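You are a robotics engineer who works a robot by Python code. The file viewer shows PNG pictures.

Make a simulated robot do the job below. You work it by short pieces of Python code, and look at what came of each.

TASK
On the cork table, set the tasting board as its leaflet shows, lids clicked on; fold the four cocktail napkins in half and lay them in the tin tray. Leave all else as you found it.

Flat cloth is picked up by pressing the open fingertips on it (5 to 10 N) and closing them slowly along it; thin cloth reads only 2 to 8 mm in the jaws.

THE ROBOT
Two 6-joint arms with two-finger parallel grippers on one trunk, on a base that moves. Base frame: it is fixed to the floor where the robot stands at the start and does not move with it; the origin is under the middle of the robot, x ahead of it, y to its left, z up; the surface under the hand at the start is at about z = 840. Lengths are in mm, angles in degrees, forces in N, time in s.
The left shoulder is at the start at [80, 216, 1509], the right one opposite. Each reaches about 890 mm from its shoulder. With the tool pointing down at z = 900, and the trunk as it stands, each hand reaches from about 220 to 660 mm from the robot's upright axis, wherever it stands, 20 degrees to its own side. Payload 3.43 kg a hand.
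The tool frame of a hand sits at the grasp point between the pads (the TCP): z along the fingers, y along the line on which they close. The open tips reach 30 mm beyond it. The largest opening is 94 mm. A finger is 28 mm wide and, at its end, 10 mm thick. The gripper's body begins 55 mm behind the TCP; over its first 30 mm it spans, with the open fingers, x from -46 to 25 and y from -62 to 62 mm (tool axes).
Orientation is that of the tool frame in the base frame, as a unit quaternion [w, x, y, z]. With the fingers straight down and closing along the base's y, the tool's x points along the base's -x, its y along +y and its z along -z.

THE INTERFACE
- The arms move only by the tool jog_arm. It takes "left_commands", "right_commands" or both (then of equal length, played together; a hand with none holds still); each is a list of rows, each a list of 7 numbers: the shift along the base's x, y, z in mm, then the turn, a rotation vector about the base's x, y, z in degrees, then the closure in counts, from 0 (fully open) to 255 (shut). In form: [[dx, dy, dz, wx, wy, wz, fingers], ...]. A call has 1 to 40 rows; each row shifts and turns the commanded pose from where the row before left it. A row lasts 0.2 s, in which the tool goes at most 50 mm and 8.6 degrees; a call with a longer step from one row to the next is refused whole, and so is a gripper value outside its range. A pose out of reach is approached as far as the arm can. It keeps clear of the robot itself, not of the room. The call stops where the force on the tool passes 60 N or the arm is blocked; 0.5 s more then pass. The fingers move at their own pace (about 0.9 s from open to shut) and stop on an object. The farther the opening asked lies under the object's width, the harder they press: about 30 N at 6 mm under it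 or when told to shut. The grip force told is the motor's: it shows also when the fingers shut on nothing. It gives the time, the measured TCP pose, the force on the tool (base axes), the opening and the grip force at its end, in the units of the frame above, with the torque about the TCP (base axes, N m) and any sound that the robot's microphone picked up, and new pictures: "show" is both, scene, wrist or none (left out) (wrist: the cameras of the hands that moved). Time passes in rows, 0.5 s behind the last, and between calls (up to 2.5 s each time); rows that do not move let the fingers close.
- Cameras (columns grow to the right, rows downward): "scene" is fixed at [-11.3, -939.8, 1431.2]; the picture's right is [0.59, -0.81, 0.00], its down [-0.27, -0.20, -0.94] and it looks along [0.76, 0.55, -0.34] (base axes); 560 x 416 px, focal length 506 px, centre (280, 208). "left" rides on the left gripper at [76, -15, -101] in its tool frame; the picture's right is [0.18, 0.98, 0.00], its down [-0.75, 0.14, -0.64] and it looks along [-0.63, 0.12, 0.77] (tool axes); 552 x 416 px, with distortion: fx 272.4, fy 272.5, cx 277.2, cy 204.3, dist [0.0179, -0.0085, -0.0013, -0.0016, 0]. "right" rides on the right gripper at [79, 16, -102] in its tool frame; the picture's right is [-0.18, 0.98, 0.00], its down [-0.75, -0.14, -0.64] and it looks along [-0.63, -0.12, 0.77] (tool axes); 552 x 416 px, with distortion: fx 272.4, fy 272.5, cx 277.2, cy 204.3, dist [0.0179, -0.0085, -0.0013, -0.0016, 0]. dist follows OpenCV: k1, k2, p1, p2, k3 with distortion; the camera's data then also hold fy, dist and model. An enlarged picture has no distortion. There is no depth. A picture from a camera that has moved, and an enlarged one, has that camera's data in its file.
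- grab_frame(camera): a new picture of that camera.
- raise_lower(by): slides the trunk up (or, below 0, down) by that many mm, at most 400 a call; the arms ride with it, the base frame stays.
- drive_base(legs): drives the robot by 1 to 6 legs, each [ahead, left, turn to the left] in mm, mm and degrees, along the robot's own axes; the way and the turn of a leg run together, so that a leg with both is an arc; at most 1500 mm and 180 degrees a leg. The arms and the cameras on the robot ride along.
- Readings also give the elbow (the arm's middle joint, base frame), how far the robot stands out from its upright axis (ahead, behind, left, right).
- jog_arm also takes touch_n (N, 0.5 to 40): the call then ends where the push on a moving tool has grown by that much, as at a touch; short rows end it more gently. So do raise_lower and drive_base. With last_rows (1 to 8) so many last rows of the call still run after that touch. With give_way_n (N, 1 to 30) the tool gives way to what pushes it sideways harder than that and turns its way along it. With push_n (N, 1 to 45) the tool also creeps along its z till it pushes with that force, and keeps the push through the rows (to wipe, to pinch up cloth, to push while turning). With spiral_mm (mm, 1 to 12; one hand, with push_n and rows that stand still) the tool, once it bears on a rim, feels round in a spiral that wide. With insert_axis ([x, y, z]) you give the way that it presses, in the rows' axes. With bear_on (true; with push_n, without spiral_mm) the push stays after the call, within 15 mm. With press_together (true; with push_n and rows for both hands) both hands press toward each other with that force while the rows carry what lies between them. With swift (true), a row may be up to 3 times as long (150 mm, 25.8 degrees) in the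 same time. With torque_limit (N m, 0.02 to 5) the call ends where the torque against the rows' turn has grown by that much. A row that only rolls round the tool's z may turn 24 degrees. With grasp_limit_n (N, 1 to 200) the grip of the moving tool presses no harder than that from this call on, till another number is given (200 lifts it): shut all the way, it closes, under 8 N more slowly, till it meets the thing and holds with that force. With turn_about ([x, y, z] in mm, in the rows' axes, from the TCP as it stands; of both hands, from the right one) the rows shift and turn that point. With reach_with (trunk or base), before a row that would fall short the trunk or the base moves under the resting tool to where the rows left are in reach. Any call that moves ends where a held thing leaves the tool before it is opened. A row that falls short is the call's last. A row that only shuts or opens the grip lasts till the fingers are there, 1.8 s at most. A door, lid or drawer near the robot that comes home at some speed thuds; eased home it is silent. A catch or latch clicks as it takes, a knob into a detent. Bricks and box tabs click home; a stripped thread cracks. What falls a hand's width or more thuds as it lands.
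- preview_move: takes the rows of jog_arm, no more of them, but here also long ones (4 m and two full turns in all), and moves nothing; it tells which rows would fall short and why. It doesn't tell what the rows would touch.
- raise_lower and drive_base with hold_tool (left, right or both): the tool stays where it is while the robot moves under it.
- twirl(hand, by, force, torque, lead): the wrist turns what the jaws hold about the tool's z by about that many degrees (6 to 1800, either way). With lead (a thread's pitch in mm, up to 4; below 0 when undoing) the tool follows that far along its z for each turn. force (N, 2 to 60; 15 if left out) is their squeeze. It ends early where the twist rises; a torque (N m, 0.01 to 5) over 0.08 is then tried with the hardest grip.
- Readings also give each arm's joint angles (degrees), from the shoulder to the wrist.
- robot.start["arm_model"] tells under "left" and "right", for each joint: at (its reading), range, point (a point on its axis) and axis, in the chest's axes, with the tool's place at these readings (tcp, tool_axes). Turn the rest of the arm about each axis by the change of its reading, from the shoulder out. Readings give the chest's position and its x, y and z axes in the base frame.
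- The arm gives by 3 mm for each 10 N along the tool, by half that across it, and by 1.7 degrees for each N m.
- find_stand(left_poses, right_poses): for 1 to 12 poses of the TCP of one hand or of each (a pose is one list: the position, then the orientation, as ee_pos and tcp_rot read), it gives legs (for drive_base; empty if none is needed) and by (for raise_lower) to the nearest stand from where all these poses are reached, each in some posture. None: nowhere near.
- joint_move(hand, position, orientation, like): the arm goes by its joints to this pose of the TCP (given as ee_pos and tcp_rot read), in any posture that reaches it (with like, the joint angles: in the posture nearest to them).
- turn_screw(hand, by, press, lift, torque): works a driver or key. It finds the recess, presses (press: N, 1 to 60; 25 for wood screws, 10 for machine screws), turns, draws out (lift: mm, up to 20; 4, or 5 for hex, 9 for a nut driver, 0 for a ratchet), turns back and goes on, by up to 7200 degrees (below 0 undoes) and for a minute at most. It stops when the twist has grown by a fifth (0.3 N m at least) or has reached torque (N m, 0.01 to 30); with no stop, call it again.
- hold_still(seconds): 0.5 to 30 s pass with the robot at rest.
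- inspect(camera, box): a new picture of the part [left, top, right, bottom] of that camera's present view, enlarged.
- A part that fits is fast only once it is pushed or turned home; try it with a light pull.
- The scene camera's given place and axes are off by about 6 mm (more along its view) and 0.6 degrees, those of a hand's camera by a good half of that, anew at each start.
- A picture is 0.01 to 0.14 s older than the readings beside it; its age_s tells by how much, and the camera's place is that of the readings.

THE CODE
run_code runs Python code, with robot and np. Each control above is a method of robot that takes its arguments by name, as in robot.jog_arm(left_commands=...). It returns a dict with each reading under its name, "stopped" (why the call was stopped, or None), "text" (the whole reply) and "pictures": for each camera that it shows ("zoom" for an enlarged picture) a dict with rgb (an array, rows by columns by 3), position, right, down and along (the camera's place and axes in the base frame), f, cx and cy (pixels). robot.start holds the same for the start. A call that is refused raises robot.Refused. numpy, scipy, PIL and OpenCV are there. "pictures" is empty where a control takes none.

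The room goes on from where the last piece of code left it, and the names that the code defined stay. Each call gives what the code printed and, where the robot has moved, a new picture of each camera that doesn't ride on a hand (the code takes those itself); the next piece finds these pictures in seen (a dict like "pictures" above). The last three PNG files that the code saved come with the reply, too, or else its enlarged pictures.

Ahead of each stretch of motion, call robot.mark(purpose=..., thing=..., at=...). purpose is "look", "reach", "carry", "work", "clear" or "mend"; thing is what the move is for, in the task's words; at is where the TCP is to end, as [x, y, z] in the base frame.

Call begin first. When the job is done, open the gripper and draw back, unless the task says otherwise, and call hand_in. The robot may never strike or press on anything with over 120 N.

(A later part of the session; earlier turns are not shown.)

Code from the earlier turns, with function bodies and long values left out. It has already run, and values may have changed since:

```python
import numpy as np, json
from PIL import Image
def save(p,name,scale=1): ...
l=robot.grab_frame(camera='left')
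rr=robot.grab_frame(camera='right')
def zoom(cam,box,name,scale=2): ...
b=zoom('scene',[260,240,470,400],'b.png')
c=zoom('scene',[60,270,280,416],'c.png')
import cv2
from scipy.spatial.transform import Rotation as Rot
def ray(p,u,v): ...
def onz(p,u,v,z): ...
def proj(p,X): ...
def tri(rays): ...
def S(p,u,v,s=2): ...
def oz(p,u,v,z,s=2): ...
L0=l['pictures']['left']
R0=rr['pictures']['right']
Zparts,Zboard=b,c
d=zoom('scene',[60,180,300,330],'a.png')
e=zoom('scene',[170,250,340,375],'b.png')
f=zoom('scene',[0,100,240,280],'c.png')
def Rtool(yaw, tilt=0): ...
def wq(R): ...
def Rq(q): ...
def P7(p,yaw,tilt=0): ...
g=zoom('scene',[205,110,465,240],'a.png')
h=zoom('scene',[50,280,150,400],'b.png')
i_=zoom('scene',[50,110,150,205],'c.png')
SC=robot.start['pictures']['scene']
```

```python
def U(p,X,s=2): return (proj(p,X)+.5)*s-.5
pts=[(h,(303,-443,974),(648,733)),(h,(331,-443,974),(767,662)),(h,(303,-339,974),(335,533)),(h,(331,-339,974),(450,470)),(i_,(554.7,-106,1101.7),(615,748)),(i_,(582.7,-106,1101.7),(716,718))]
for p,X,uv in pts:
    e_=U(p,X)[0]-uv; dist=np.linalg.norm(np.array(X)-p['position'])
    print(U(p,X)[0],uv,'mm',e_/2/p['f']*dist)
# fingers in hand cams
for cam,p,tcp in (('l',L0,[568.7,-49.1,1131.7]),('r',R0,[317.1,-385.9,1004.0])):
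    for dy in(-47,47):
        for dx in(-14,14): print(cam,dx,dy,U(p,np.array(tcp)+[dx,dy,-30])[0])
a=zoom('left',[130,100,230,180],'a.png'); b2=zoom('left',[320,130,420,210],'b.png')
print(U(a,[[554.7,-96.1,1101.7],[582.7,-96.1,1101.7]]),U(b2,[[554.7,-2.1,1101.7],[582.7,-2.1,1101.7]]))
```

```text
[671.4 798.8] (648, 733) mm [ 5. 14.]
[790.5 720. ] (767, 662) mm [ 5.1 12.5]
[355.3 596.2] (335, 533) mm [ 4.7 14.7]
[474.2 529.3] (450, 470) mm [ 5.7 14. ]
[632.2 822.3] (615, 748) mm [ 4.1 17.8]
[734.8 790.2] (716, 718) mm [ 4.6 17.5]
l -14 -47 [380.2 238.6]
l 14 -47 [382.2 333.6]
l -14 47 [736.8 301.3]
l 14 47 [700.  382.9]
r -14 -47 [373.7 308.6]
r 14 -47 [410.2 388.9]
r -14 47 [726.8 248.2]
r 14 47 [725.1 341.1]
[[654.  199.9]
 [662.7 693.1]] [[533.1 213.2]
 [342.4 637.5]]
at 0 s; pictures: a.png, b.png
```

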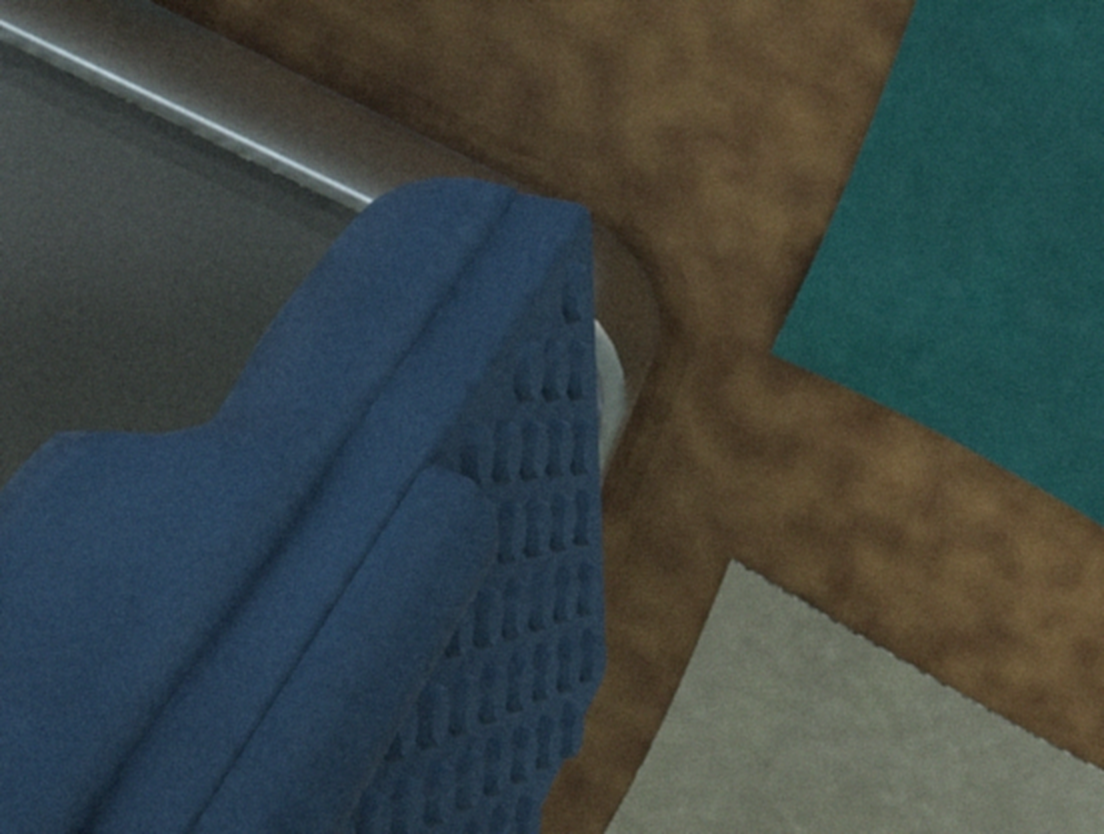

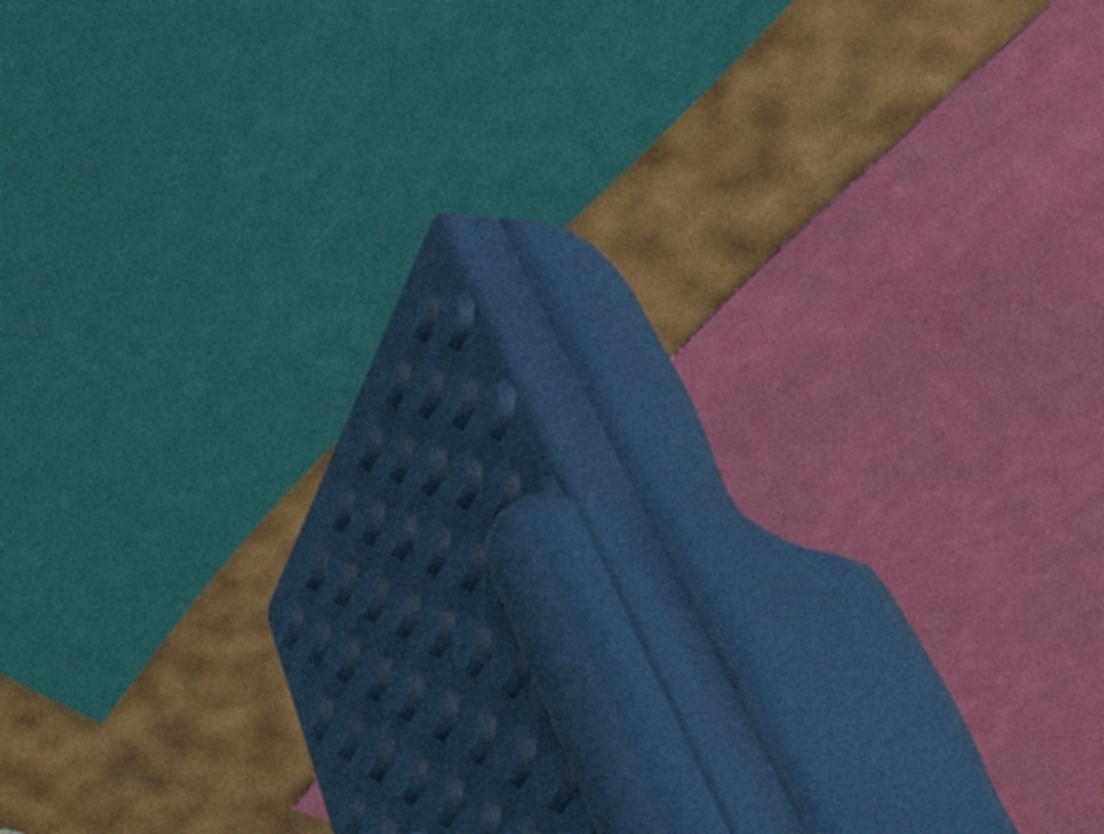

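```python
La,Lb=a,b2
Ra=zoom('right',[140,135,240,215],'a.png'); Rb=zoom('right',[335,105,435,185],'b.png')
t=np.array([317.1,-385.9,1004.0])
print(U(Ra,[t+[-14,-47,-30],t+[14,-47,-30]]),U(Rb,[t+[-14,47,-30],t+[14,47,-30]]))
Rc=zoom('right',[130,100,380,280],'c.png')
```

```text
[[516.  200. ]
 [704.1 617.3]] [[324.4 196.5]
 [316.5 680. ]]
at 0 s; pictures: a.png, b.png, c.png
```

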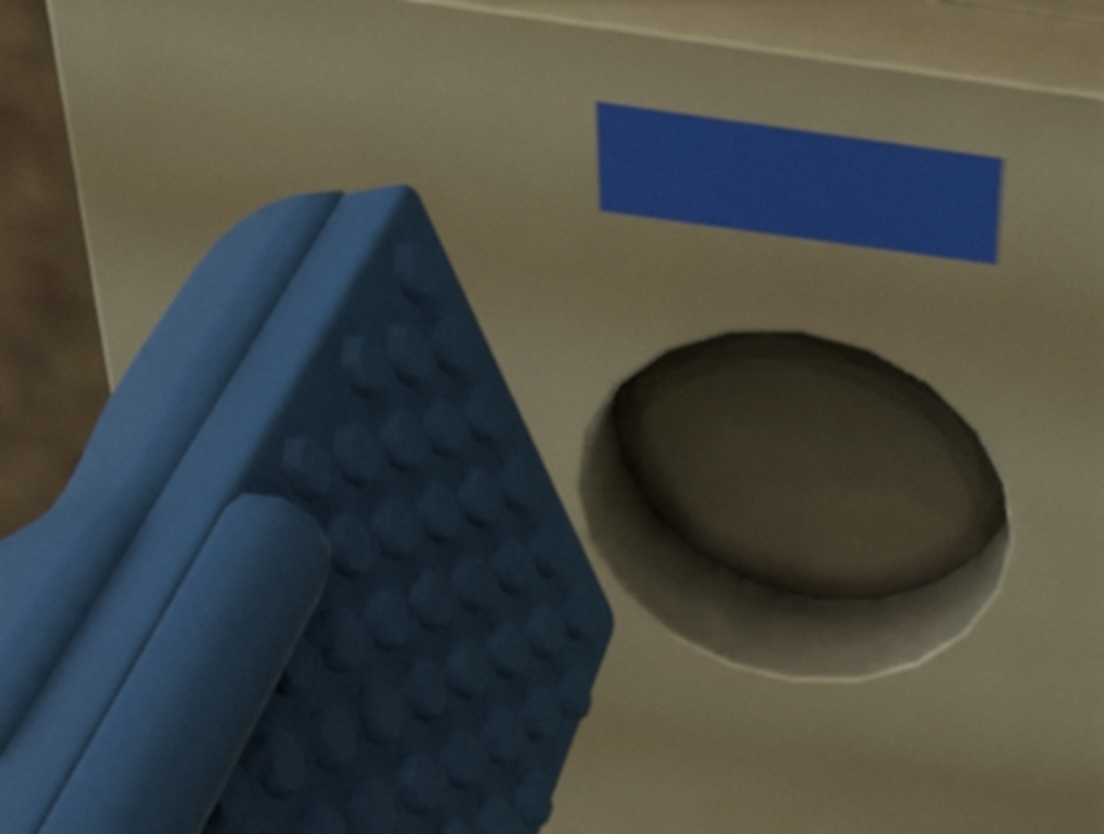

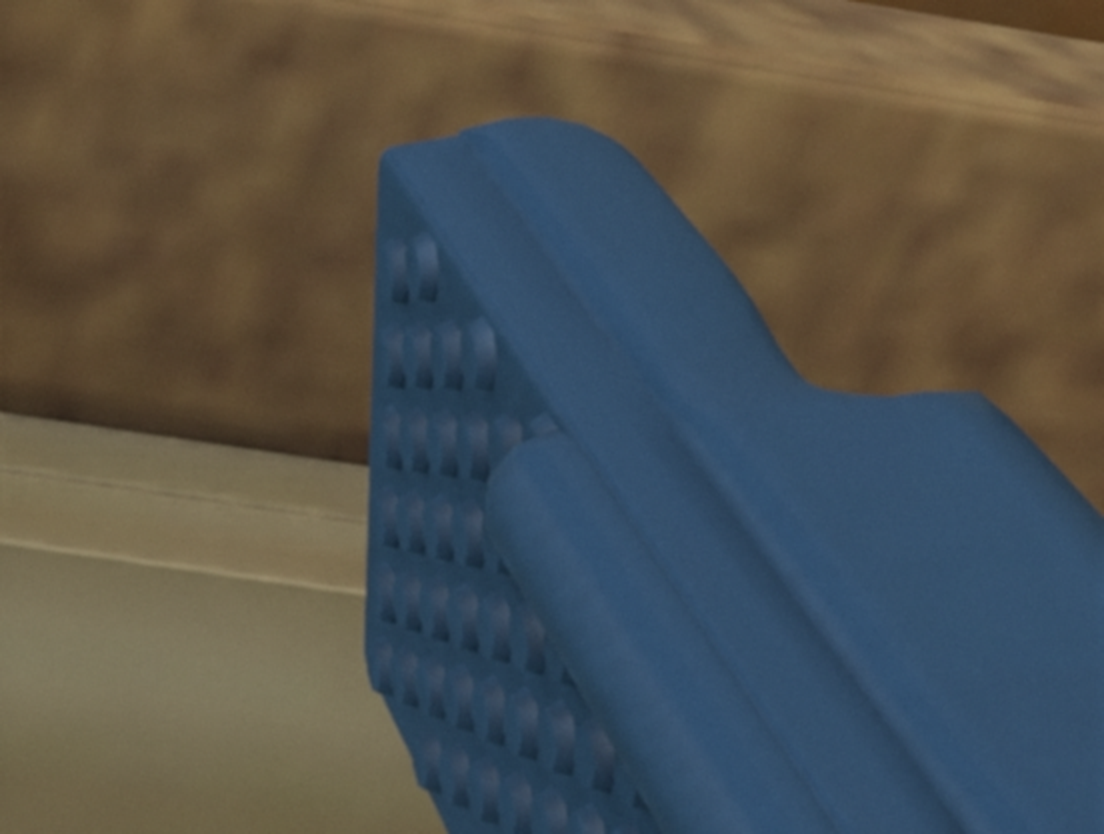

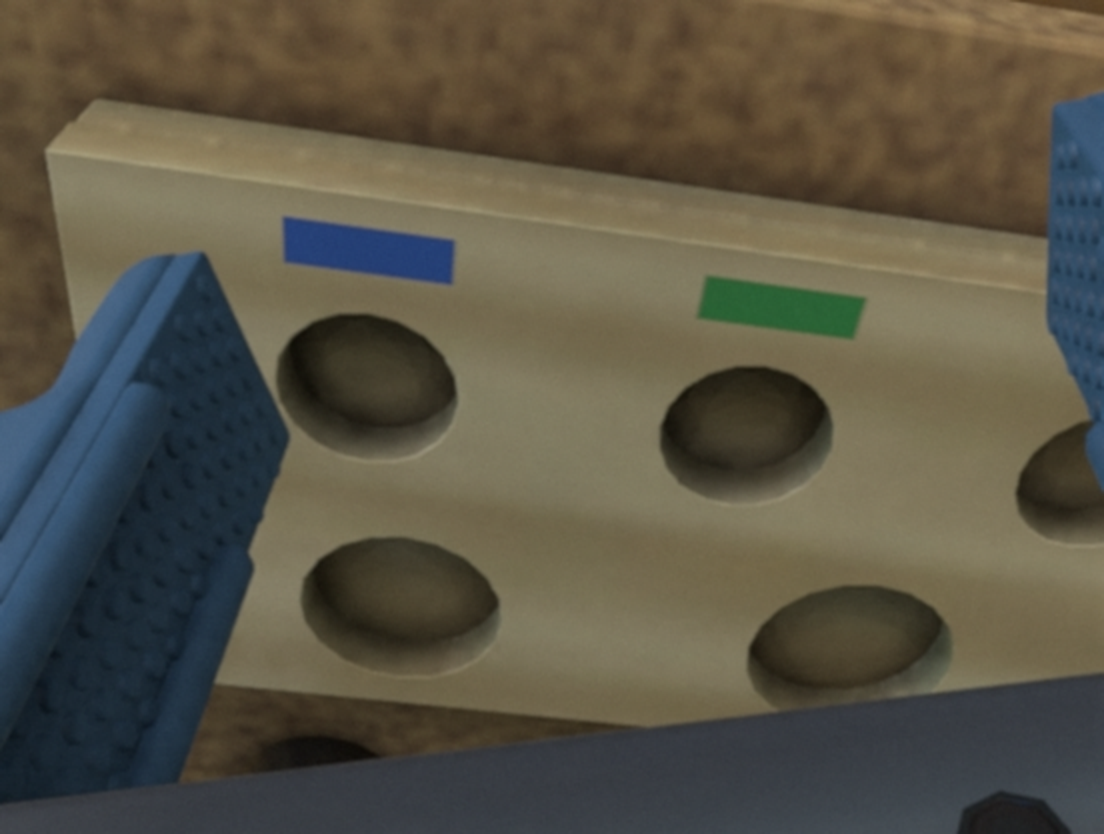

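```python
Rd=zoom('right',[432,140,552,230],'a.png')
Lc=zoom('left',[20,0,220,150],'b.png')
Ld=zoom('left',[290,40,552,260],'c.png')
```

```text
at 0 s; pictures: a.png, b.png, c.png
```

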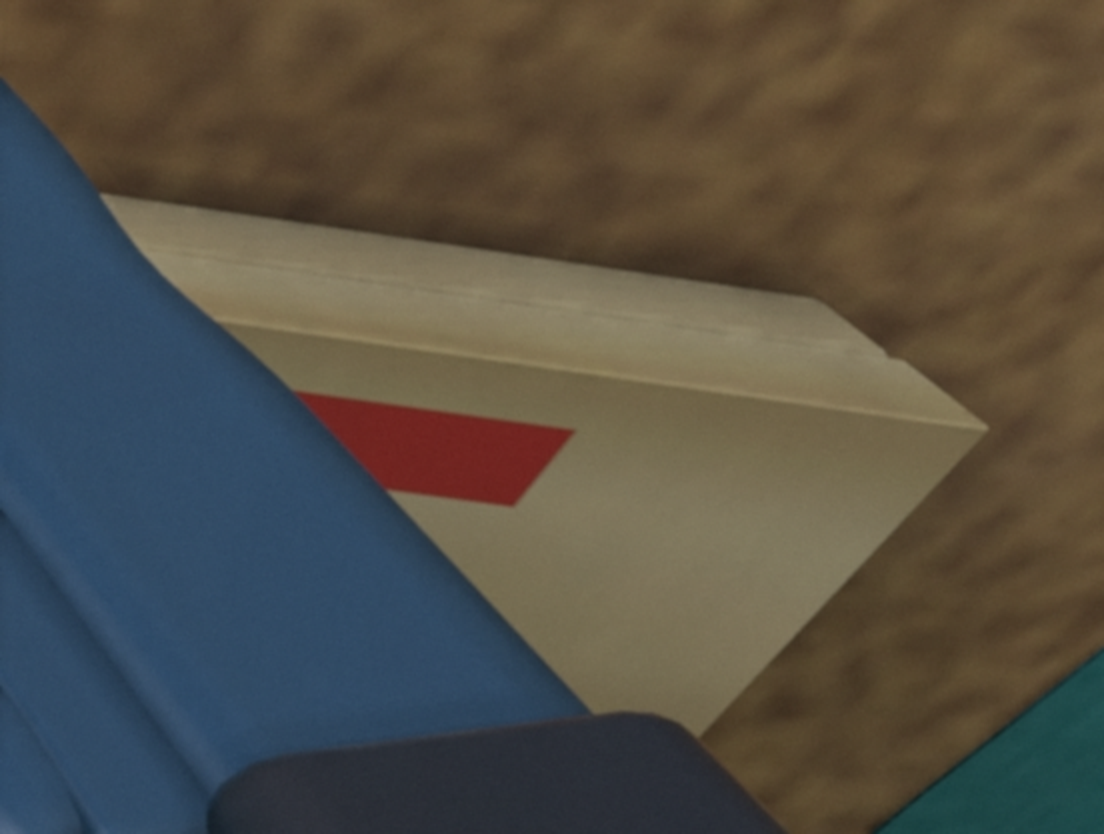

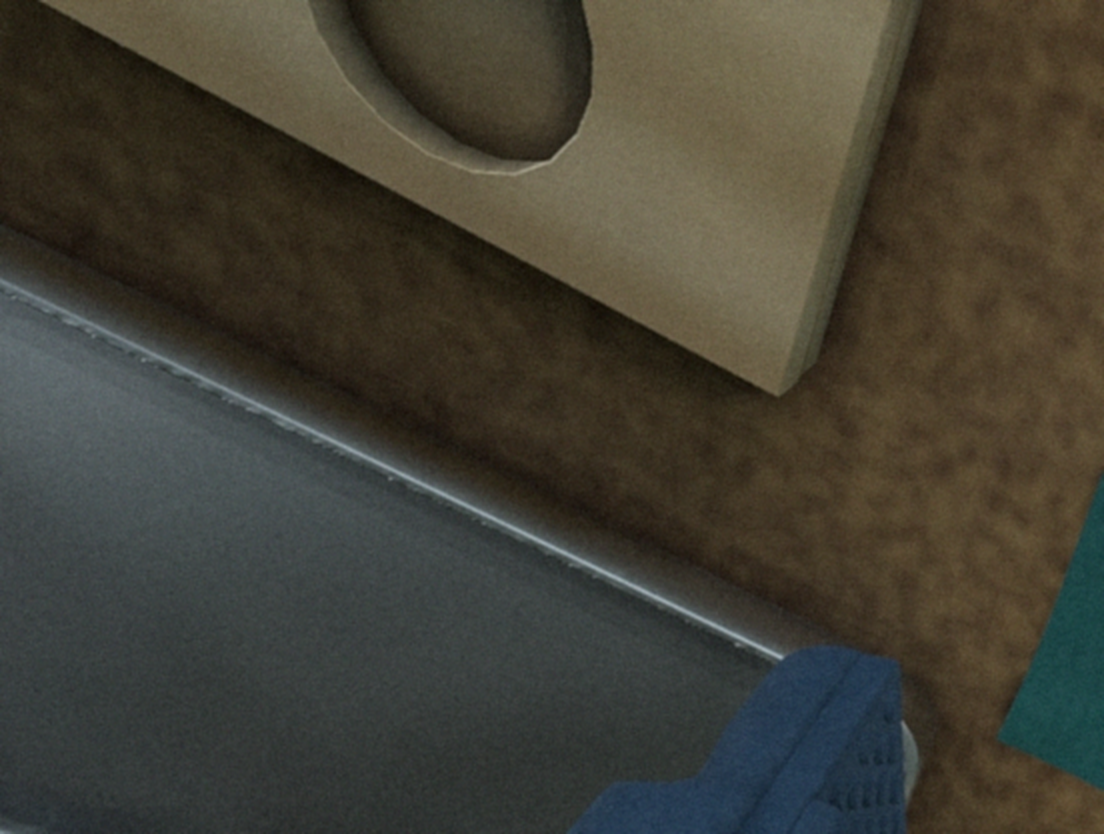

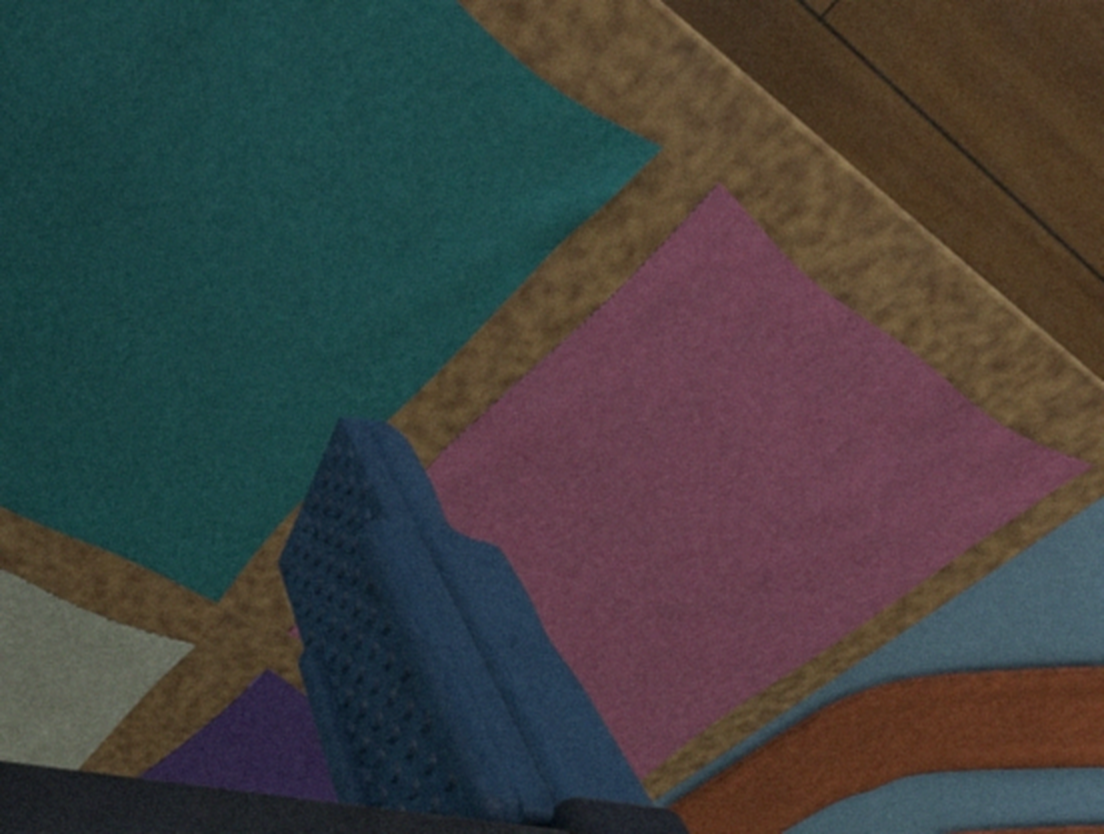

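```python
from scipy.optimize import least_squares
for p in (Zparts,Zboard,d,e,f,g,h,i_,SC): p['cam']='scene'
for p in (L0,La,Lb,Lc,Ld): p['cam']='left'
for p in (R0,Ra,Rb,Rc,Rd): p['cam']='right'
CAL={k:np.zeros(6) for k in('scene','left','right')}
def fix(p,cal=None):
    cal=(cal or CAL)[p['cam']]
    M=np.stack([p['right'],p['down'],p['along']],1).astype(float)
    u_,_,vt=np.linalg.svd(M);M=u_@vt
    q=dict(p); q['position']=np.asarray(p['position'])+M@cal[:3]
    M2=M@Rot.from_rotvec(np.radians(cal[3:])).as_matrix()
    q['right'],q['down'],q['along']=M2[:,0],M2[:,1],M2[:,2]; return q
def zoom(cam,box,name=None,scale=2):
    r=robot.inspect(camera=cam,box=[int(round(x)) for x in box]); p=r['pictures']['zoom']; p['cam']=cam
    if name: save(p,name,scale)
    return p
def grab(cam,name=None,scale=2):
    p=robot.grab_frame(camera=cam)['pictures'][cam]; p['cam']=cam
    if name: save(p,name,scale)
    return p
tR=np.array([317.1,-385.9,1004.0]);tL=np.array([568.7,-49.1,1131.7])
KN=[(h,(303.5,-442.5,974),(648,733),5),(h,(330.5,-442.5,974),(767,662),5),(h,(303,-339,974),(335,533),3),(h,(331,-339,974),(450,470),3),(i_,(555.2,-105.5,1101.7),(615,748),5),(i_,(582.2,-105.5,1101.7),(716,718),5),
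 (La,tL+[-14,-47,-30],(592,204),6),(La,tL+[14,-47,-30],(606,685),12),(Lb,tL+[-14,47,-30],(440,210),6),(Lb,tL+[14,47,-30],(267,612),10),
 (Ra,tR+[-14,-47,-30],(411,183),6),(Ra,tR+[14,-47,-30],(615,622),10),(Rb,tR+[-14,47,-30],(381,149),6),(Rb,tR+[14,47,-30],(365,672),12)]
OBS=[ # name, plane, [(pic,uv)]
 ('teal1','T',[(Zboard,(613,186)),(La,(773,354)),(d,(563,574))]),
 ('teal2','T',[(d,(404,396)),(Lb,(103,722)),(f,(676,697))]),
 ('cream1','T',[(La,(732,559))]),
 ('cream2','T',[(d,(443,380)),(Ld,(195,645)),(f,(719,683))]),
 ('purple1','T',[(d,(408,358)),(Ld,(268,669)),(f,(683,659))]),
 ('pink1','T',[(d,(372,371)),(Lb,(294,809)),(f,(648,671))]),
 ('bBL','B',[(h,(1002,143)),(Lc,(779,396))]),
 ('bFL','B',[(h,(471,336)),(Rd,(990,428))]),
 ('red1','B',[(h,(540,376)),(Rd,(575,431))]),
 ('g1','B',[(h,(760,744)),(Rc,(866,297))]),('g2','B',[(h,(805,727)),(Rc,(854,339))]),('g3','B',[(Zboard,(389,750)),(Rc,(707,276))]),('g4','B',[(h,(859,814)),(Rc,(698,318))]),
 ('bFLlow','T',[(h,(477,385)),(Rd,(815,298))]),
]
def bundle(verbose=True):
    names=[o[0] for o in OBS]
    x0=[*CAL['scene'],*CAL['left'],*CAL['right'],840,865]
    for n,pl,ob in OBS:
        X=oz(fix(ob[0][0]),*ob[0][1],840 if pl=='T' else 865); x0+=list(X)
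    def res(x):
        cal=dict(scene=x[:6],left=x[6:12],right=x[12:18]); r=[]
        r+=list(x[:6]/[6,6,10,.6,.6,.6])+list(x[6:12]/[3.5,3.5,6,.35,.35,.35])+list(x[12:18]/[3.5,3.5,6,.35,.35,.35])
        cache={}
        def F(p):
            if id(p) not in cache: cache[id(p)]=fix(p,cal)
            return cache[id(p)]
        for p,X,uv,s in KN: r+=list((U(F(p),X)[0]-uv)/s)
        for k,(n,pl,ob) in enumerate(OBS):
            X=x[20+3*k:23+3*k]
            if pl=='T': r.append((X[2]-x[18])/1.0)
            if pl=='B': r.append((X[2]-x[19])/.3)
            for p,uv in ob:
                dist=np.linalg.norm(X-p['position']); s=np.hypot(2,0.4*2*p['f']/dist)
                r+=list((U(F(p),X)[0]-uv)/s)
        return np.array(r)
    s=least_squares(res,np.array(x0,float),loss='soft_l1')
    x=s.x; cov=np.linalg.inv(s.jac.T@s.jac); sd=np.sqrt(np.diag(cov))
    CAL['scene'],CAL['left'],CAL['right']=x[:6].copy(),x[6:12].copy(),x[12:18].copy()
    if verbose:
        for k,n in enumerate(CAL): print(n,np.round(x[6*k:6*k+6],2).tolist(),'sd',np.round(sd[6*k:6*k+6],2).tolist())
        print('zt,zb',x[18:20],sd[18:20],'cost',s.cost,'maxres',np.abs(s.fun).max()); print(s.fun)
        for k,n in enumerate(names): print(n,x[20+3*k:23+3*k],sd[20+3*k:23+3*k])
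    return x
x=bundle()
```

```text
scene [1.39, 4.99, 3.19, -0.48, 0.06, -0.46] sd [2.89, 3.58, 3.41, 0.19, 0.16, 0.22]
left [4.85, 0.41, -3.02, -0.17, -0.34, 0.01] sd [1.04, 0.79, 0.62, 0.28, 0.34, 0.16]
right [0.46, -1.01, 11.59, 0.08, 0.31, -0.07] sd [0.74, 0.68, 0.51, 0.26, 0.26, 0.16]
zt,zb [842.2 867.5] [2.2 1.1] cost 23.089169645234236 maxres 11.996411654958797
[  0.2   0.8   0.3  -0.8   0.1  -0.8   1.4   0.1  -0.5  -0.5  -1.    0.    0.1  -0.3   1.9   0.2   0.9  -0.2   0.    0.3  -0.6  -0.4  -0.7   0.2   0.9  -0.6
   0.4   0.4   0.1   0.4   0.   -0.1   0.4   0.1   0.2  -0.5  -0.2   1.2  -0.2  -0.7   0.7   0.9  -0.2   0.1  -0.2   0.4  -0.2   0.6  -0.8   0.2  -0.4   0.1
  -0.1  -0.5  -0.9  -0.1  -0.3   0.2  -0.2  -0.2   0.    0.    0.   -0.2   0.4   0.4  -0.2   0.1  -0.9  -0.6   0.1   0.3   0.1   0.    0.2  -0.4   0.2   0.2
   0.9  -0.2   0.2  -0.2  -0.1   0.2  -0.1  -0.6   0.2  -0.3   0.4  -0.2  -1.3 -12.   -0.4  -0.    0.1   0.5   0.2   0.2  -0.2   0.   -0.    0.3   0.1   0.2
  -0.   -0.   -0.   -0.   -0.    0.1   0.1   0.3   0.2  -0.   -0.   -0.   -0.   -0.   -0.    0.5   0.9   1.3   0.4   0. ]
teal1 [ 698.1 -142.   842.1] [1.9 1.8 1.9]
teal2 [788.2  87.4 841.8] [2.8 2.9 2.4]
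cream1 [ 734.4 -148.2  842.2] [2.4 1.9 2.4]
cream2 [816.3  83.8 842.1] [3.1 3.1 2.4]
purple1 [825.1 125.4 842.3] [3.3 3.5 2.4]
pink1 [800.6 127.6 842.4] [3.  3.3 2.4]
bBL [ 609.5 -185.7  867.5] [1.4 1.6 1.1]
bFL [ 458.4 -134.3  867.5] [1.4 2.2 1.1]
red1 [ 450.3 -179.9  867.6] [1.1 1.7 1.1]
g1 [ 390.6 -349.1  867.5] [0.8 0.8 1.1]
g2 [ 400.9 -352.5  867.5] [0.9 0.8 1.1]
g3 [ 379.  -382.4  867.6] [0.8 0.8 1.1]
g4 [ 389.2 -386.1  867.5] [0.8 0.8 1.1]
bFLlow [ 456.7 -137.1  842.8] [2.  2.9 2.4]
at 0 s; pictures: none, as the robot has not moved
```

```python
OBS[7]=('bFL','B',[(Rd,(990,428))])
x=bundle(False); ZT,ZB=x[18],x[19]; print(ZT,ZB,{k:np.round(v,2).tolist() for k,v in CAL.items()})
def O(p,u,v,z): return oz(fix(p),u,v,z)
E=np.array([O(R0,106,100,ZT),O(R0,1100,275,ZT),O(Ld,662,0,ZT),O(Ld,1104,385,ZT),O(h,115,60,ZT),O(h,500,825,ZT)]); print(E)
cf=np.polyfit(E[:,1],E[:,0],1); TH=-np.degrees(np.arctan(cf[0])); print('heading',TH, E[:,0]-np.polyval(cf,E[:,1]))
N=np.array([np.cos(np.radians(TH)),np.sin(np.radians(TH)),0]); Sv=np.array([-N[1],N[0],0]); N0=float(np.mean(E@N)); print(N,Sv,N0)
def ts(X): X=np.asarray(X,float); return np.stack([X@N-N0,X@Sv,X[...,2]],-1)
def W(t,s,z): return N*(t+N0)+Sv*s+np.array([0,0,z])
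print('corners',ts(O(R0,106,100,ZT)),ts(O(Zparts,1120,600,ZT)),ts(O(d,681,149,ZT)),ts(O(f,105,738,ZT)))
tw=ts(O(d,681,149,ZT))[0]
def ont(p,u,v,t):
    o,dd=ray(fix(p),*S(p,u,v)); k=(t+N0-o@N)/(dd@N); return o+k*dd
for w in (tw,tw+15,tw+30):
    A=ont(g,1025,366,w); print('wall',w,'shelf back right top',ts(A),'low',ts(ont(g,1022,400,w)),'front right',ts(O(g,650,449,A[2])),'front left',ts(O(g,72,242,A[2])),'bracket low',ts(ont(g,958,606,w)))
for n,(u,v) in dict(orange=(170,160),green=(340,330),yellow=(475,530),red=(715,518),blue=(965,590),white=(620,680),bottle=(175,780),cork=(322,595),wlid=(290,245),olid=(513,385)).items():
    X=O(Zparts,u,v,ZT); print(n,X,ts(X))
for n,(p,u,v) in dict(white=(Zboard,510,354),bottle=(Zboard,646,520),orange=(Zboard,816,724),green=(Zboard,499,669),greenR=(Rc,746,435),blueR=(Rc,367,388),orangeR=(Rc,401,606)).items():
    X=O(p,u,v,ZB); print('hole',n,X,ts(X))
for n,(p,u,v) in dict(t1=(d,563,574),t2=(d,404,396),t3=(Ld,664,148),c1=(La,732,559),c2=(d,443,380),c3=(d,819,289),c4=(d,1035,434),p1=(d,408,358),p2=(d,296,230),p3=(d,641,170),p4=(d,788,278),k1=(d,372,371),k2=(d,236,247),k3=(Ld,1097,465),k4=(Ld,721,183)).items():
    X=O(p,u,v,ZT); print(n,X,ts(X))
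for n,(u,v) in dict(a=(76,222),b=(500,94),c=(1018,462),d=(535,658)).items(): print('tray',n,ts(O(e,u,v,ZT+28)))
print(ts(O(e,540,730,ZT)))
```

```text
841.2161540527725 867.1020262504227 {'scene': [1.0, 4.6, 3.29, -0.5, 0.08, -0.48], 'left': [4.57, 0.28, -3.02, -0.21, -0.25, 0.03], 'right': [-0.09, -0.95, 11.52, 0.1, 0.52, -0.04]}
[[ 260.3 -559.2  841.2]
 [ 418.6 -121.4  841.2]
 [ 515.6  156.1  841.2]
 [ 609.   415.   841.2]
 [ 497.6  126.7  841.2]
 [ 354.7 -294.9  841.2]]
heading -19.55839546074862 [-0.1  2.6  1.1  2.5 -6.4  0.4]
[ 0.9 -0.3  0. ] [0.3 0.9 0. ] 432.59129698669636
corners [  -0.1 -439.8  841.2] [ 626.1 -435.7  841.2] [615.  656.8 841.2] [ -5.6 468.8 841.2]
wall 614.9901957827217 shelf back right top [ 615.  -324.6 1190.1] low [ 615.  -325.2 1175.5] front right [ 402.8 -327.1 1190.1] front left [ 396.1  106.  1190.1] bracket low [ 615.  -304.8 1075.8]
wall 629.9901957827217 shelf back right top [ 630.  -313.2 1185.3] low [ 630.  -313.8 1170.4] front right [ 413.5 -315.8 1185.3] front left [ 406.6  126.2 1185.3] bracket low [ 630.  -293.  1068.8]
wall 644.9901957827217 shelf back right top [ 645.  -301.8 1180.5] low [ 645.  -302.5 1165.3] front right [ 424.2 -304.4 1180.5] front left [ 417.2  146.3 1180.5] bracket low [ 645.  -281.2 1061.7]
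orange [ 927.4 -292.   841.2] [539.   35.3 841.2]
green [ 842.2 -440.6  841.2] [ 508.5 -133.2  841.2]
yellow [ 749.4 -557.1  841.2] [ 460.1 -274.1  841.2]
red [ 810.8 -626.2  841.2] [ 541.1 -318.7  841.2]
blue [ 823.9 -717.8  841.2] [ 584.1 -400.6  841.2]
white [ 702.3 -639.8  841.2] [ 443.4 -367.7  841.2]
bottle [ 569.1 -545.8  841.2] [ 286.4 -323.8  841.2]
cork [ 681.2 -532.1  841.2] [ 387.4 -273.4  841.2]
wlid [ 891.7 -383.5  841.2] [536.1 -62.9 841.2]
olid [ 847.9 -520.4  841.2] [ 540.6 -206.6  841.2]
hole white [ 550.2 -242.7  867.1] [167.1 -44.5 867.1]
hole bottle [ 508.  -361.1  867.1] [ 167.  -170.2  867.1]
hole orange [ 466.8 -479.3  867.1] [ 167.7 -295.4  867.1]
hole green [ 424.8 -380.1  867.1] [  94.9 -215.9  867.1]
hole greenR [ 424.  -379.3  867.1] [  93.9 -215.5  867.1]
hole blueR [ 394.4 -463.9  867.1] [  94.4 -305.1  867.1]
hole orangeR [ 465.  -478.2  867.1] [ 165.7 -295.   867.1]
t1 [ 698.7 -141.4  841.2] [273.1 100.7 841.2]
t2 [789.2  86.7 841.2] [282.1 345.9 841.2]
t3 [557.5 182.9 841.2] [ 31.5 359.  841.2]
c1 [ 735.2 -147.9  841.2] [309.7 106.8 841.2]
c2 [817.8  86.  841.2] [309.2 354.8 841.2]
c3 [1059.1    2.3  841.2] [564.7 356.7 841.2]
c4 [ 970.1 -235.5  841.2] [560.4 102.8 841.2]
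p1 [826.3 127.3 841.2] [303.4 396.6 841.2]
p2 [922.2 357.6 841.2] [316.6 645.7 841.2]
p3 [1154.5  258.2  841.2] [568.8 629.8 841.2]
p4 [1061.2   30.8  841.2] [557.  384.3 841.2]
k1 [800.9 129.4 841.2] [278.8 390.1 841.2]
k2 [877.4 363.2 841.2] [272.6 636.  841.2]
k3 [642.8 444.1 841.2] [ 24.4 633.7 841.2]
k4 [564.7 210.2 841.2] [ 29.1 387.1 841.2]
tray a [266.5  76.9 869.2]
tray b [438.6  81.6 869.2]
tray c [ 442.4 -219.6  869.2]
tray d [ 269.5 -222.5  869.2]
[ 273.4 -218.2  841.2]
at 0 s; pictures: none, as the robot has not moved
```

```python
from scipy.ndimage import map_coordinates, gaussian_filter
from PIL import ImageDraw
def zoom_at(cam,X,half,name=None,base=None):
    base=base or grab(cam); u,v=proj(fix(base),X)[0]; H,Wd=base['rgb'].shape[:2]
    hw=half*Wd/H; u=np.clip(u,hw,Wd-hw); v=np.clip(v,half,H-half)
    return zoom(cam,[u-hw,v-half,u+hw,v+half],name)
def circ(p,c,r,a0=0,a1=360,n=48):
    # angle 0 faces the camera
    dv=np.asarray(p['position'])[:2]-np.asarray(c)[:2]; b=np.arctan2(dv[1],dv[0]); a=b+np.radians(np.linspace(a0,a1,n))
    return np.stack([c[0]+r*np.cos(a),c[1]+r*np.sin(a),np.full(n,c[2])],1)
def side(p,c,r,z0,z1,sg,n=16):
    dv=np.asarray(p['position'])[:2]-np.asarray(c)[:2]; b=np.arctan2(dv[1],dv[0])+sg*np.arccos(min(1,r/np.linalg.norm(dv)))
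    return np.stack([np.full(n,c[0]+r*np.cos(b)),np.full(n,c[1]+r*np.sin(b)),np.linspace(z0,z1,n)],1)
def edgefit(pics,model,x0,search=(8,4,2.5),prior=None,sig=1.0,thr=2.0):
    # model(p,x)-> list of 3D polylines
    x=np.array(x0,float); x00=x.copy(); pf=[fix(p) for p in pics]
    ims=[np.stack([gaussian_filter(p['rgb'][...,k].astype(float),sig) for k in range(3)],0) for p in pics]
    for sr in search:
        data=[]
        for p,im in zip(pf,ims):
            dd=[]
            for C in model(p,x):
                uv=proj(p,C); tg=np.gradient(uv,axis=0); tg/=np.linalg.norm(tg,axis=1)[:,None]+1e-9; nr=np.stack([-tg[:,1],tg[:,0]],1)
                ks=np.arange(-sr-.5,sr+.51,.25); pts=uv[:,None]+nr[:,None]*ks[None,:,None]
                val=sum(np.stack([map_coordinates(im[k],[pts[...,1]+o*tg[:,None,1],pts[...,0]+o*tg[:,None,0]],order=1,mode='nearest') for k in range(3)]) for o in(-1.5,0,1.5))/3
                gr=np.linalg.norm(val[:,:,4:]-val[:,:,:-4],axis=0); kk=ks[2:-2]
                j=np.argmax(gr*np.exp(-.5*(kk/(1.2*sr))**2),1); gm=gr[np.arange(len(j)),j]
                ok=(gm>thr)&(uv[:,0]>2)&(uv[:,1]>2)&(uv[:,0]<im.shape[2]-3)&(uv[:,1]<im.shape[1]-3)&(j>0)&(j<len(kk)-1)
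                dd.append((uv+nr*kk[j][:,None],nr,ok))
            data.append(dd)
        def res(x):
            r=[]
            for p,dd in zip(pf,data):
                for C,(tg,nr,ok) in zip(model(p,x),dd): r+=list((((proj(p,C)-tg)*nr).sum(1))[ok])
            if prior is not None: r+=list((x-x00)/np.asarray(prior))
            return np.array(r)
        s=least_squares(res,x,loss='cauchy',f_scale=max(.6,sr/4)); x=s.x
    return x,float(np.median(np.abs(s.fun))),len(s.fun)
def overlay(p,curves,scale=2,col=(255,0,255)):
    im=Image.fromarray(p['rgb'].astype('uint8')); im=im.resize((int(im.width*scale),int(im.height*scale)),Image.LANCZOS); dr=ImageDraw.Draw(im)
    for C in curves:
        for u,v in U(fix(p),C,scale): dr.ellipse([u-1,v-1,u+1,v+1],fill=col)
    return im
def sheet(ims,name,cols=2):
    w,hh=max(i.width for i in ims),max(i.height for i in ims); rows=(len(ims)+cols-1)//cols
    o=Image.new('RGB',(w*cols,hh*rows))
    for k,i in enumerate(ims): o.paste(i,((k%cols)*w,(k//cols)*hh))
    o.save(name)
def cupmodel(p,x):
    c=x[:2]; r,hh=x[2],x[3]
    return [circ(p,[*c,ZT+hh],r,100,260,24),circ(p,[*c,ZT],r,-70,70,24),side(p,c,r,ZT+8,ZT+hh-4,1),side(p,c,r,ZT+8,ZT+hh-4,-1)]
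picks=dict(orange=(116,226,52,97,184),green=(296,393,177,218,352),yellow=(425,537,359,417,560),red=(669,781,348,405,546),blue=(920,1039,411,475,620),white=(548,707,519,610,724))
guess=dict(orange=(927,-292),green=(842,-440),yellow=(749,-557),red=(811,-626),blue=(824,-718),white=(702,-640))
OBJ={};ims=[];ZP={}
pf=fix(Zparts)
for n,pk in picks.items():
    def rs(x):
        t=U(pf,circ(pf,[x[0],x[1],ZT+x[3]],x[2],n=200)); bb=U(pf,circ(pf,[x[0],x[1],ZT],x[2],n=200))
        return np.array([t[:,0].min(),t[:,0].max(),t[:,1].min(),t[:,1].max(),bb[:,1].max()])-pk
    x0=least_squares(rs,[*guess[n],22,60]).x
    p=zoom_at('scene',[x0[0],x0[1],ZT+30],35); ZP[n]=p
    x,m,k=edgefit([p],cupmodel,x0,search=(5,3,2)); OBJ[n]=x; print(n,x0,x,round(m,2),k,ts([x[0],x[1],ZT+x[3]]))
    ims.append(overlay(p,cupmodel(fix(p),x),1))
sheet(ims,'a.png',3)
ZP['cork']=zoom_at('scene',[681,-532,860],35,'b.png'); ZP['bottle']=zoom_at('scene',[569,-546,910],55,'c.png')
```

```text
orange [ 928.3 -291.1   26.    45.1] [ 926.9 -292.    26.    45.4] 0.26 80 [538.5  35.1 886.6]
green [ 843.7 -439.1   19.9   62.5] [ 843.3 -439.2   19.7   61.6] 0.31 75 [ 509.1 -131.5  902.8]
yellow [ 750.1 -555.4   20.3   60.8] [ 749.7 -555.7   20.1   60.8] 0.29 79 [ 459.9 -272.6  902. ]
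red [ 812.2 -623.9   20.2   60.5] [ 811.2 -624.7   20.1   61.1] 0.28 73 [ 540.9 -317.1  902.3]
blue [ 825.4 -715.1   20.3   60.6] [ 824.9 -715.6   20.1   60.8] 0.28 79 [ 584.3 -398.1  902. ]
white [ 704.9 -637.5   26.3   45.3] [ 705.1 -637.7   26.1   44.6] 0.29 80 [ 445.3 -364.9  885.8]
at 0 s; pictures: a.png, b.png, c.png
```

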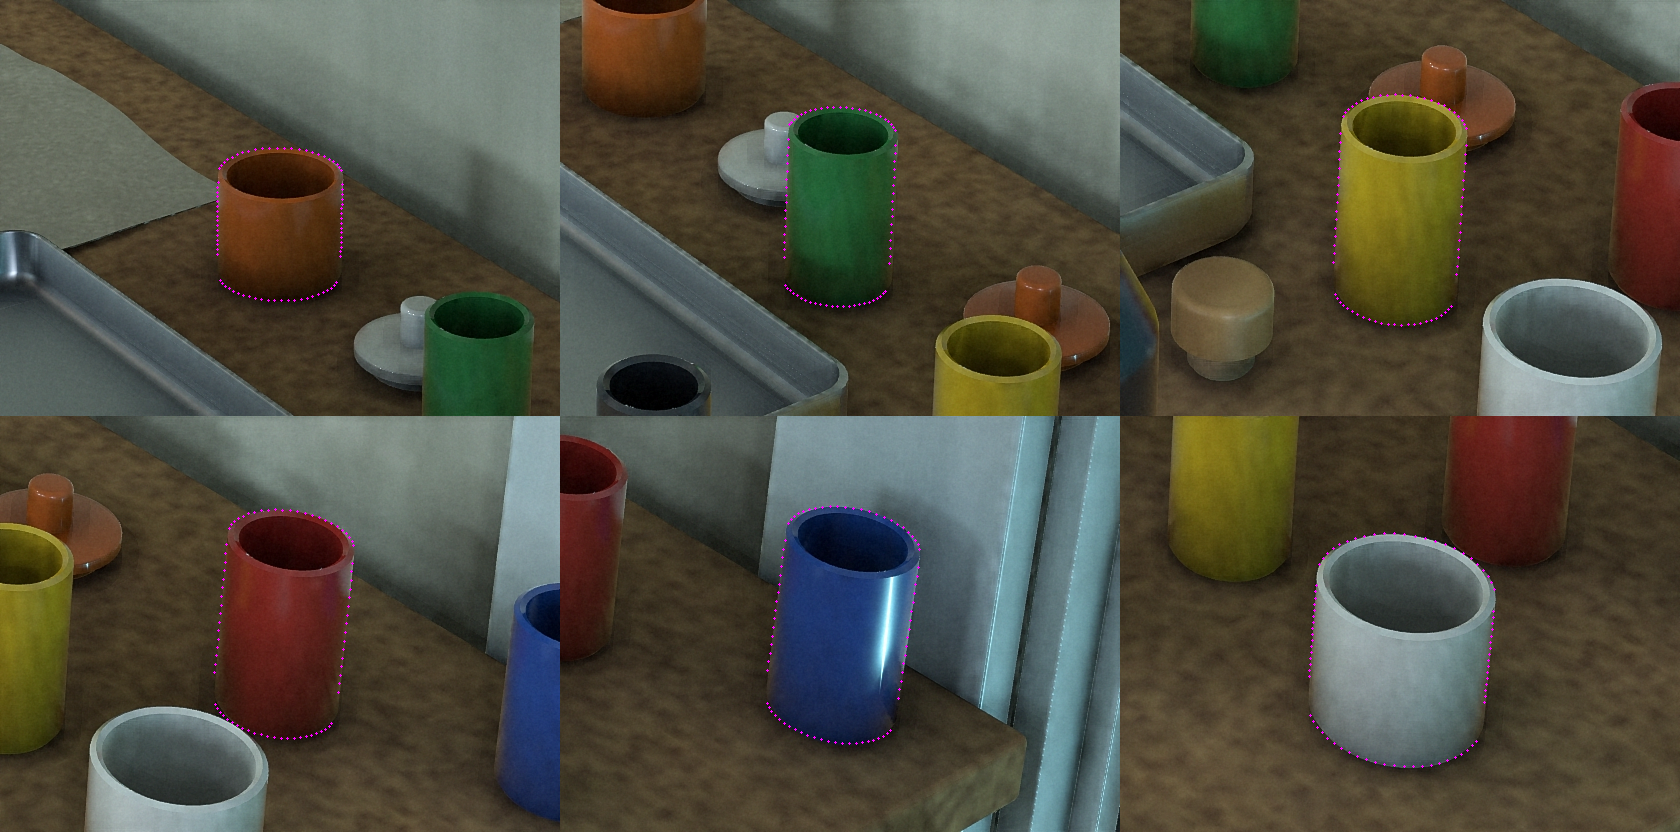

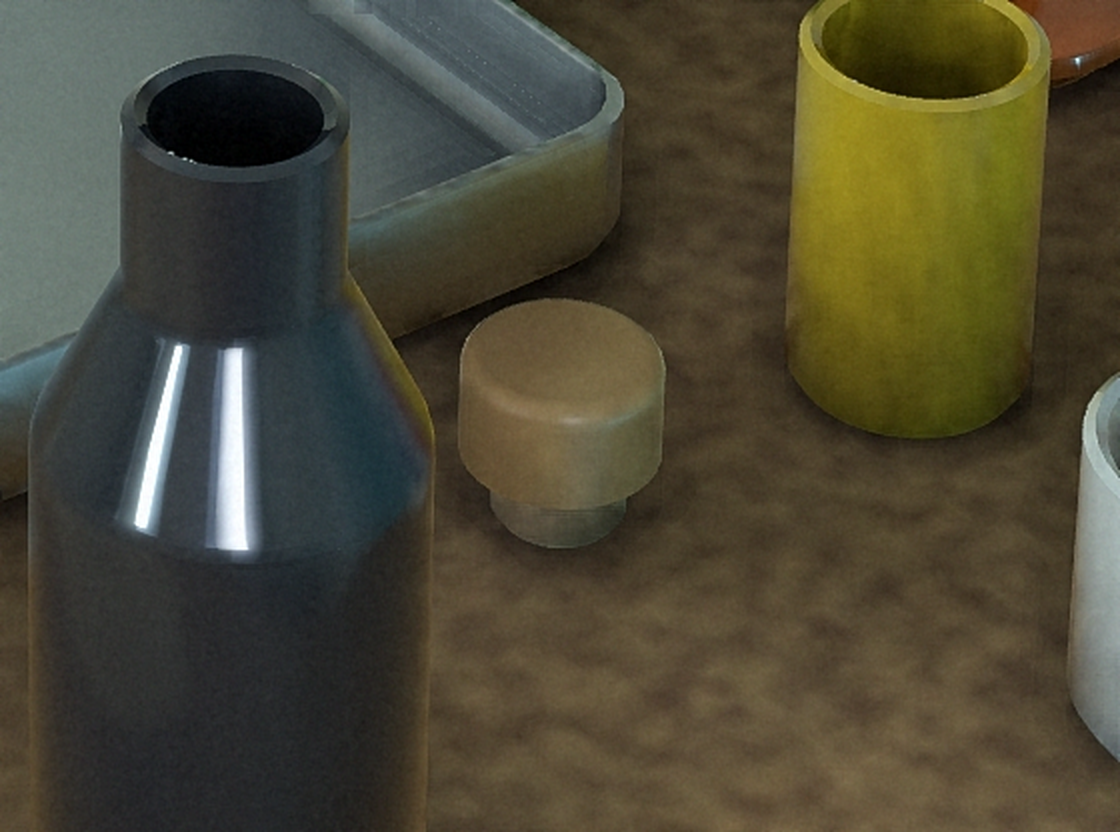

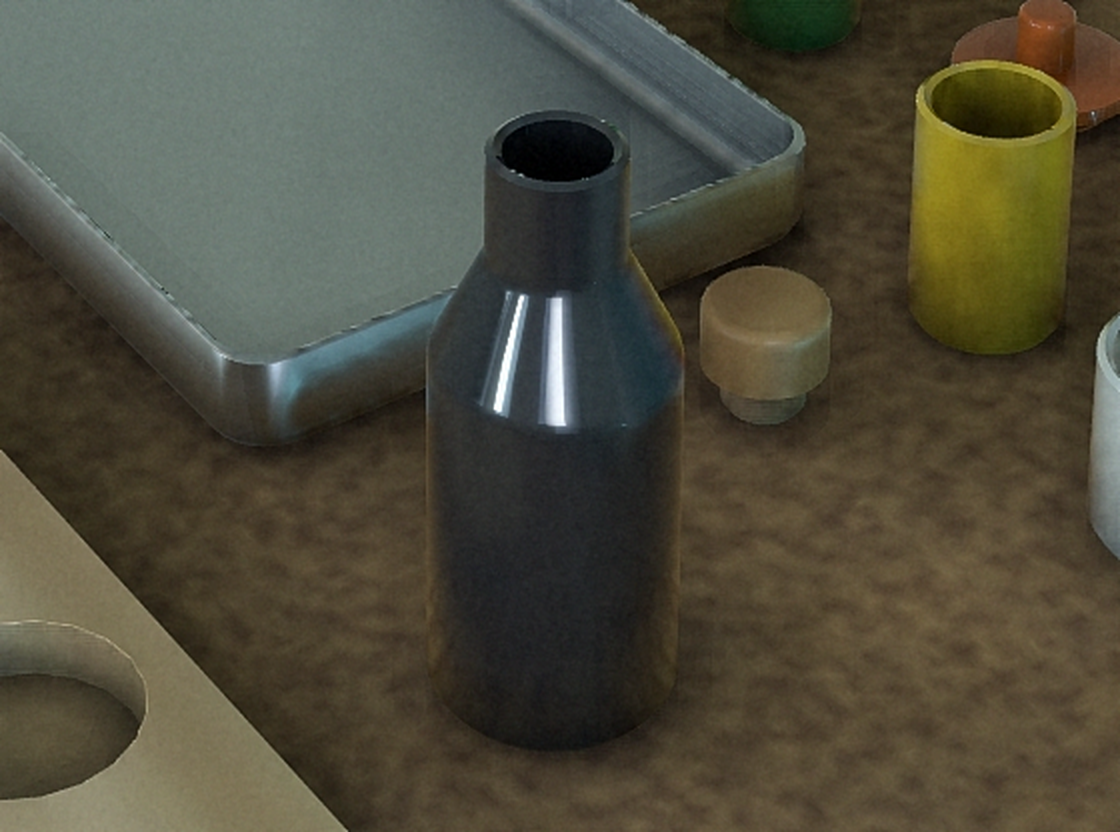

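```python
def ext(p,c,r):
    t=U(p,circ(p,c,r,n=200)); return np.array([t[:,0].min(),t[:,0].max(),t[:,1].min(),t[:,1].max()])
pb=fix(ZP['bottle'])
def rs(x):
    c=x[:2]; return np.r_[ext(pb,[*c,ZT+x[3]],x[2])-[485,630,110,192],ext(pb,[*c,ZT],x[4])[[0,1,3]]-[428,678,752],ext(pb,[*c,ZT+x[5]],x[4])[[0,1,3]]-[426,686,433],ext(pb,[*c,ZT+x[6]],x[2])[3]-292,ext(pb,[*c,ZT+x[3]],x[7])[:2]-[502,615]]
s=least_squares(rs,[569,-546,15,135,27,85,110,11]); print('bottle x y rneck H rbody hbody hneck rin',s.x,s.fun,ts([*s.x[:2],0])); OBJ['bottle']=s.x
pc=fix(ZP['cork'])
def rs(x):
    c=x[:2]; return np.r_[ext(pc,[*c,ZT+x[3]],x[2])[:3]-[460,666,296],ext(pc,[*c,ZT+x[3]-1],x[2])[3]-424,ext(pc,[*c,ZT+x[5]],x[2])[[0,1,3]]-[458,662,509],ext(pc,[*c,ZT],x[4])[[0,1,3]]-[490,627,549]]
s=least_squares(rs,[681,-532,16,28,11,12]); print('cork x y rhead H rstem hstem',s.x,s.fun,ts([*s.x[:2],0])); OBJ['cork']=s.x
def holemodel(p,x): return [circ(p,[x[0],x[1],ZB],x[2],0,355,48)]
HOLE={};ims=[]
for n,(t,s_,r) in dict(white=(167,-44.5,28),bottle=(167,-170,28),orange=(167,-295,28),green=(94.5,-215.5,22),yellow=(94.5,-126,22)).items():
    X=W(t,s_,ZB); p=zoom_at('scene',X,35); ZP['h'+n]=p
    x,m,k=edgefit([p],holemodel,[X[0],X[1],r],search=(12,6,3,2)); HOLE[n]=x; print(n,x,round(m,2),k,ts([x[0],x[1],ZB])); ims.append(overlay(p,holemodel(fix(p),x),1))
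X=W(94.4,-305,ZB); x,m,k=edgefit([Rc],holemodel,[X[0],X[1],22],search=(5,3,2)); HOLE['blue']=x; print('blue',x,m,ts([x[0],x[1],ZB])); ims.append(overlay(Rc,holemodel(fix(Rc),x),1))
sheet(ims,'a.png',3)
ZP['wlid']=zoom_at('scene',[892,-383,860],35,'b.png'); ZP['olid']=zoom_at('scene',[848,-520,860],35,'c.png')
```

```text
bottle x y rneck H rbody hbody hneck rin [ 571.2 -543.8   15.5  133.9   28.2   83.   109.2   12. ] [ 1.7  2.5  0.7 -0.6 -3.5 -2.8 -0.1  0.1 -0.5 -0.   0.   1.1  1.1] [ 287.7 -321.1    0. ]
cork x y rhead H rstem hstem [ 682.7 -530.3   16.1   28.    10.8   11.3] [ 0.9  0.8  0.6 -0.5 -0.2  0.5  0.  -1.  -0.9 -0.1] [ 388.3 -271.2    0. ]
white [ 550.  -243.3   27.2] 0.34 48 [167.1 -45.1 867.1]
bottle [ 508.7 -360.9   29.3] 0.39 48 [ 167.6 -169.8  867.1]
orange [ 467.  -479.1   27. ] 0.27 48 [ 167.8 -295.1  867.1]
green [ 424.8 -380.    21. ] 0.22 48 [  94.9 -215.8  867.1]
yellow [ 454.6 -295.2   20.9] 0.21 41 [  94.6 -126.   867.1]
blue [ 394.8 -464.1   20.6] 0.05166789468093102 [  94.8 -305.2  867.1]
at 0 s; pictures: a.png, b.png, c.png
```

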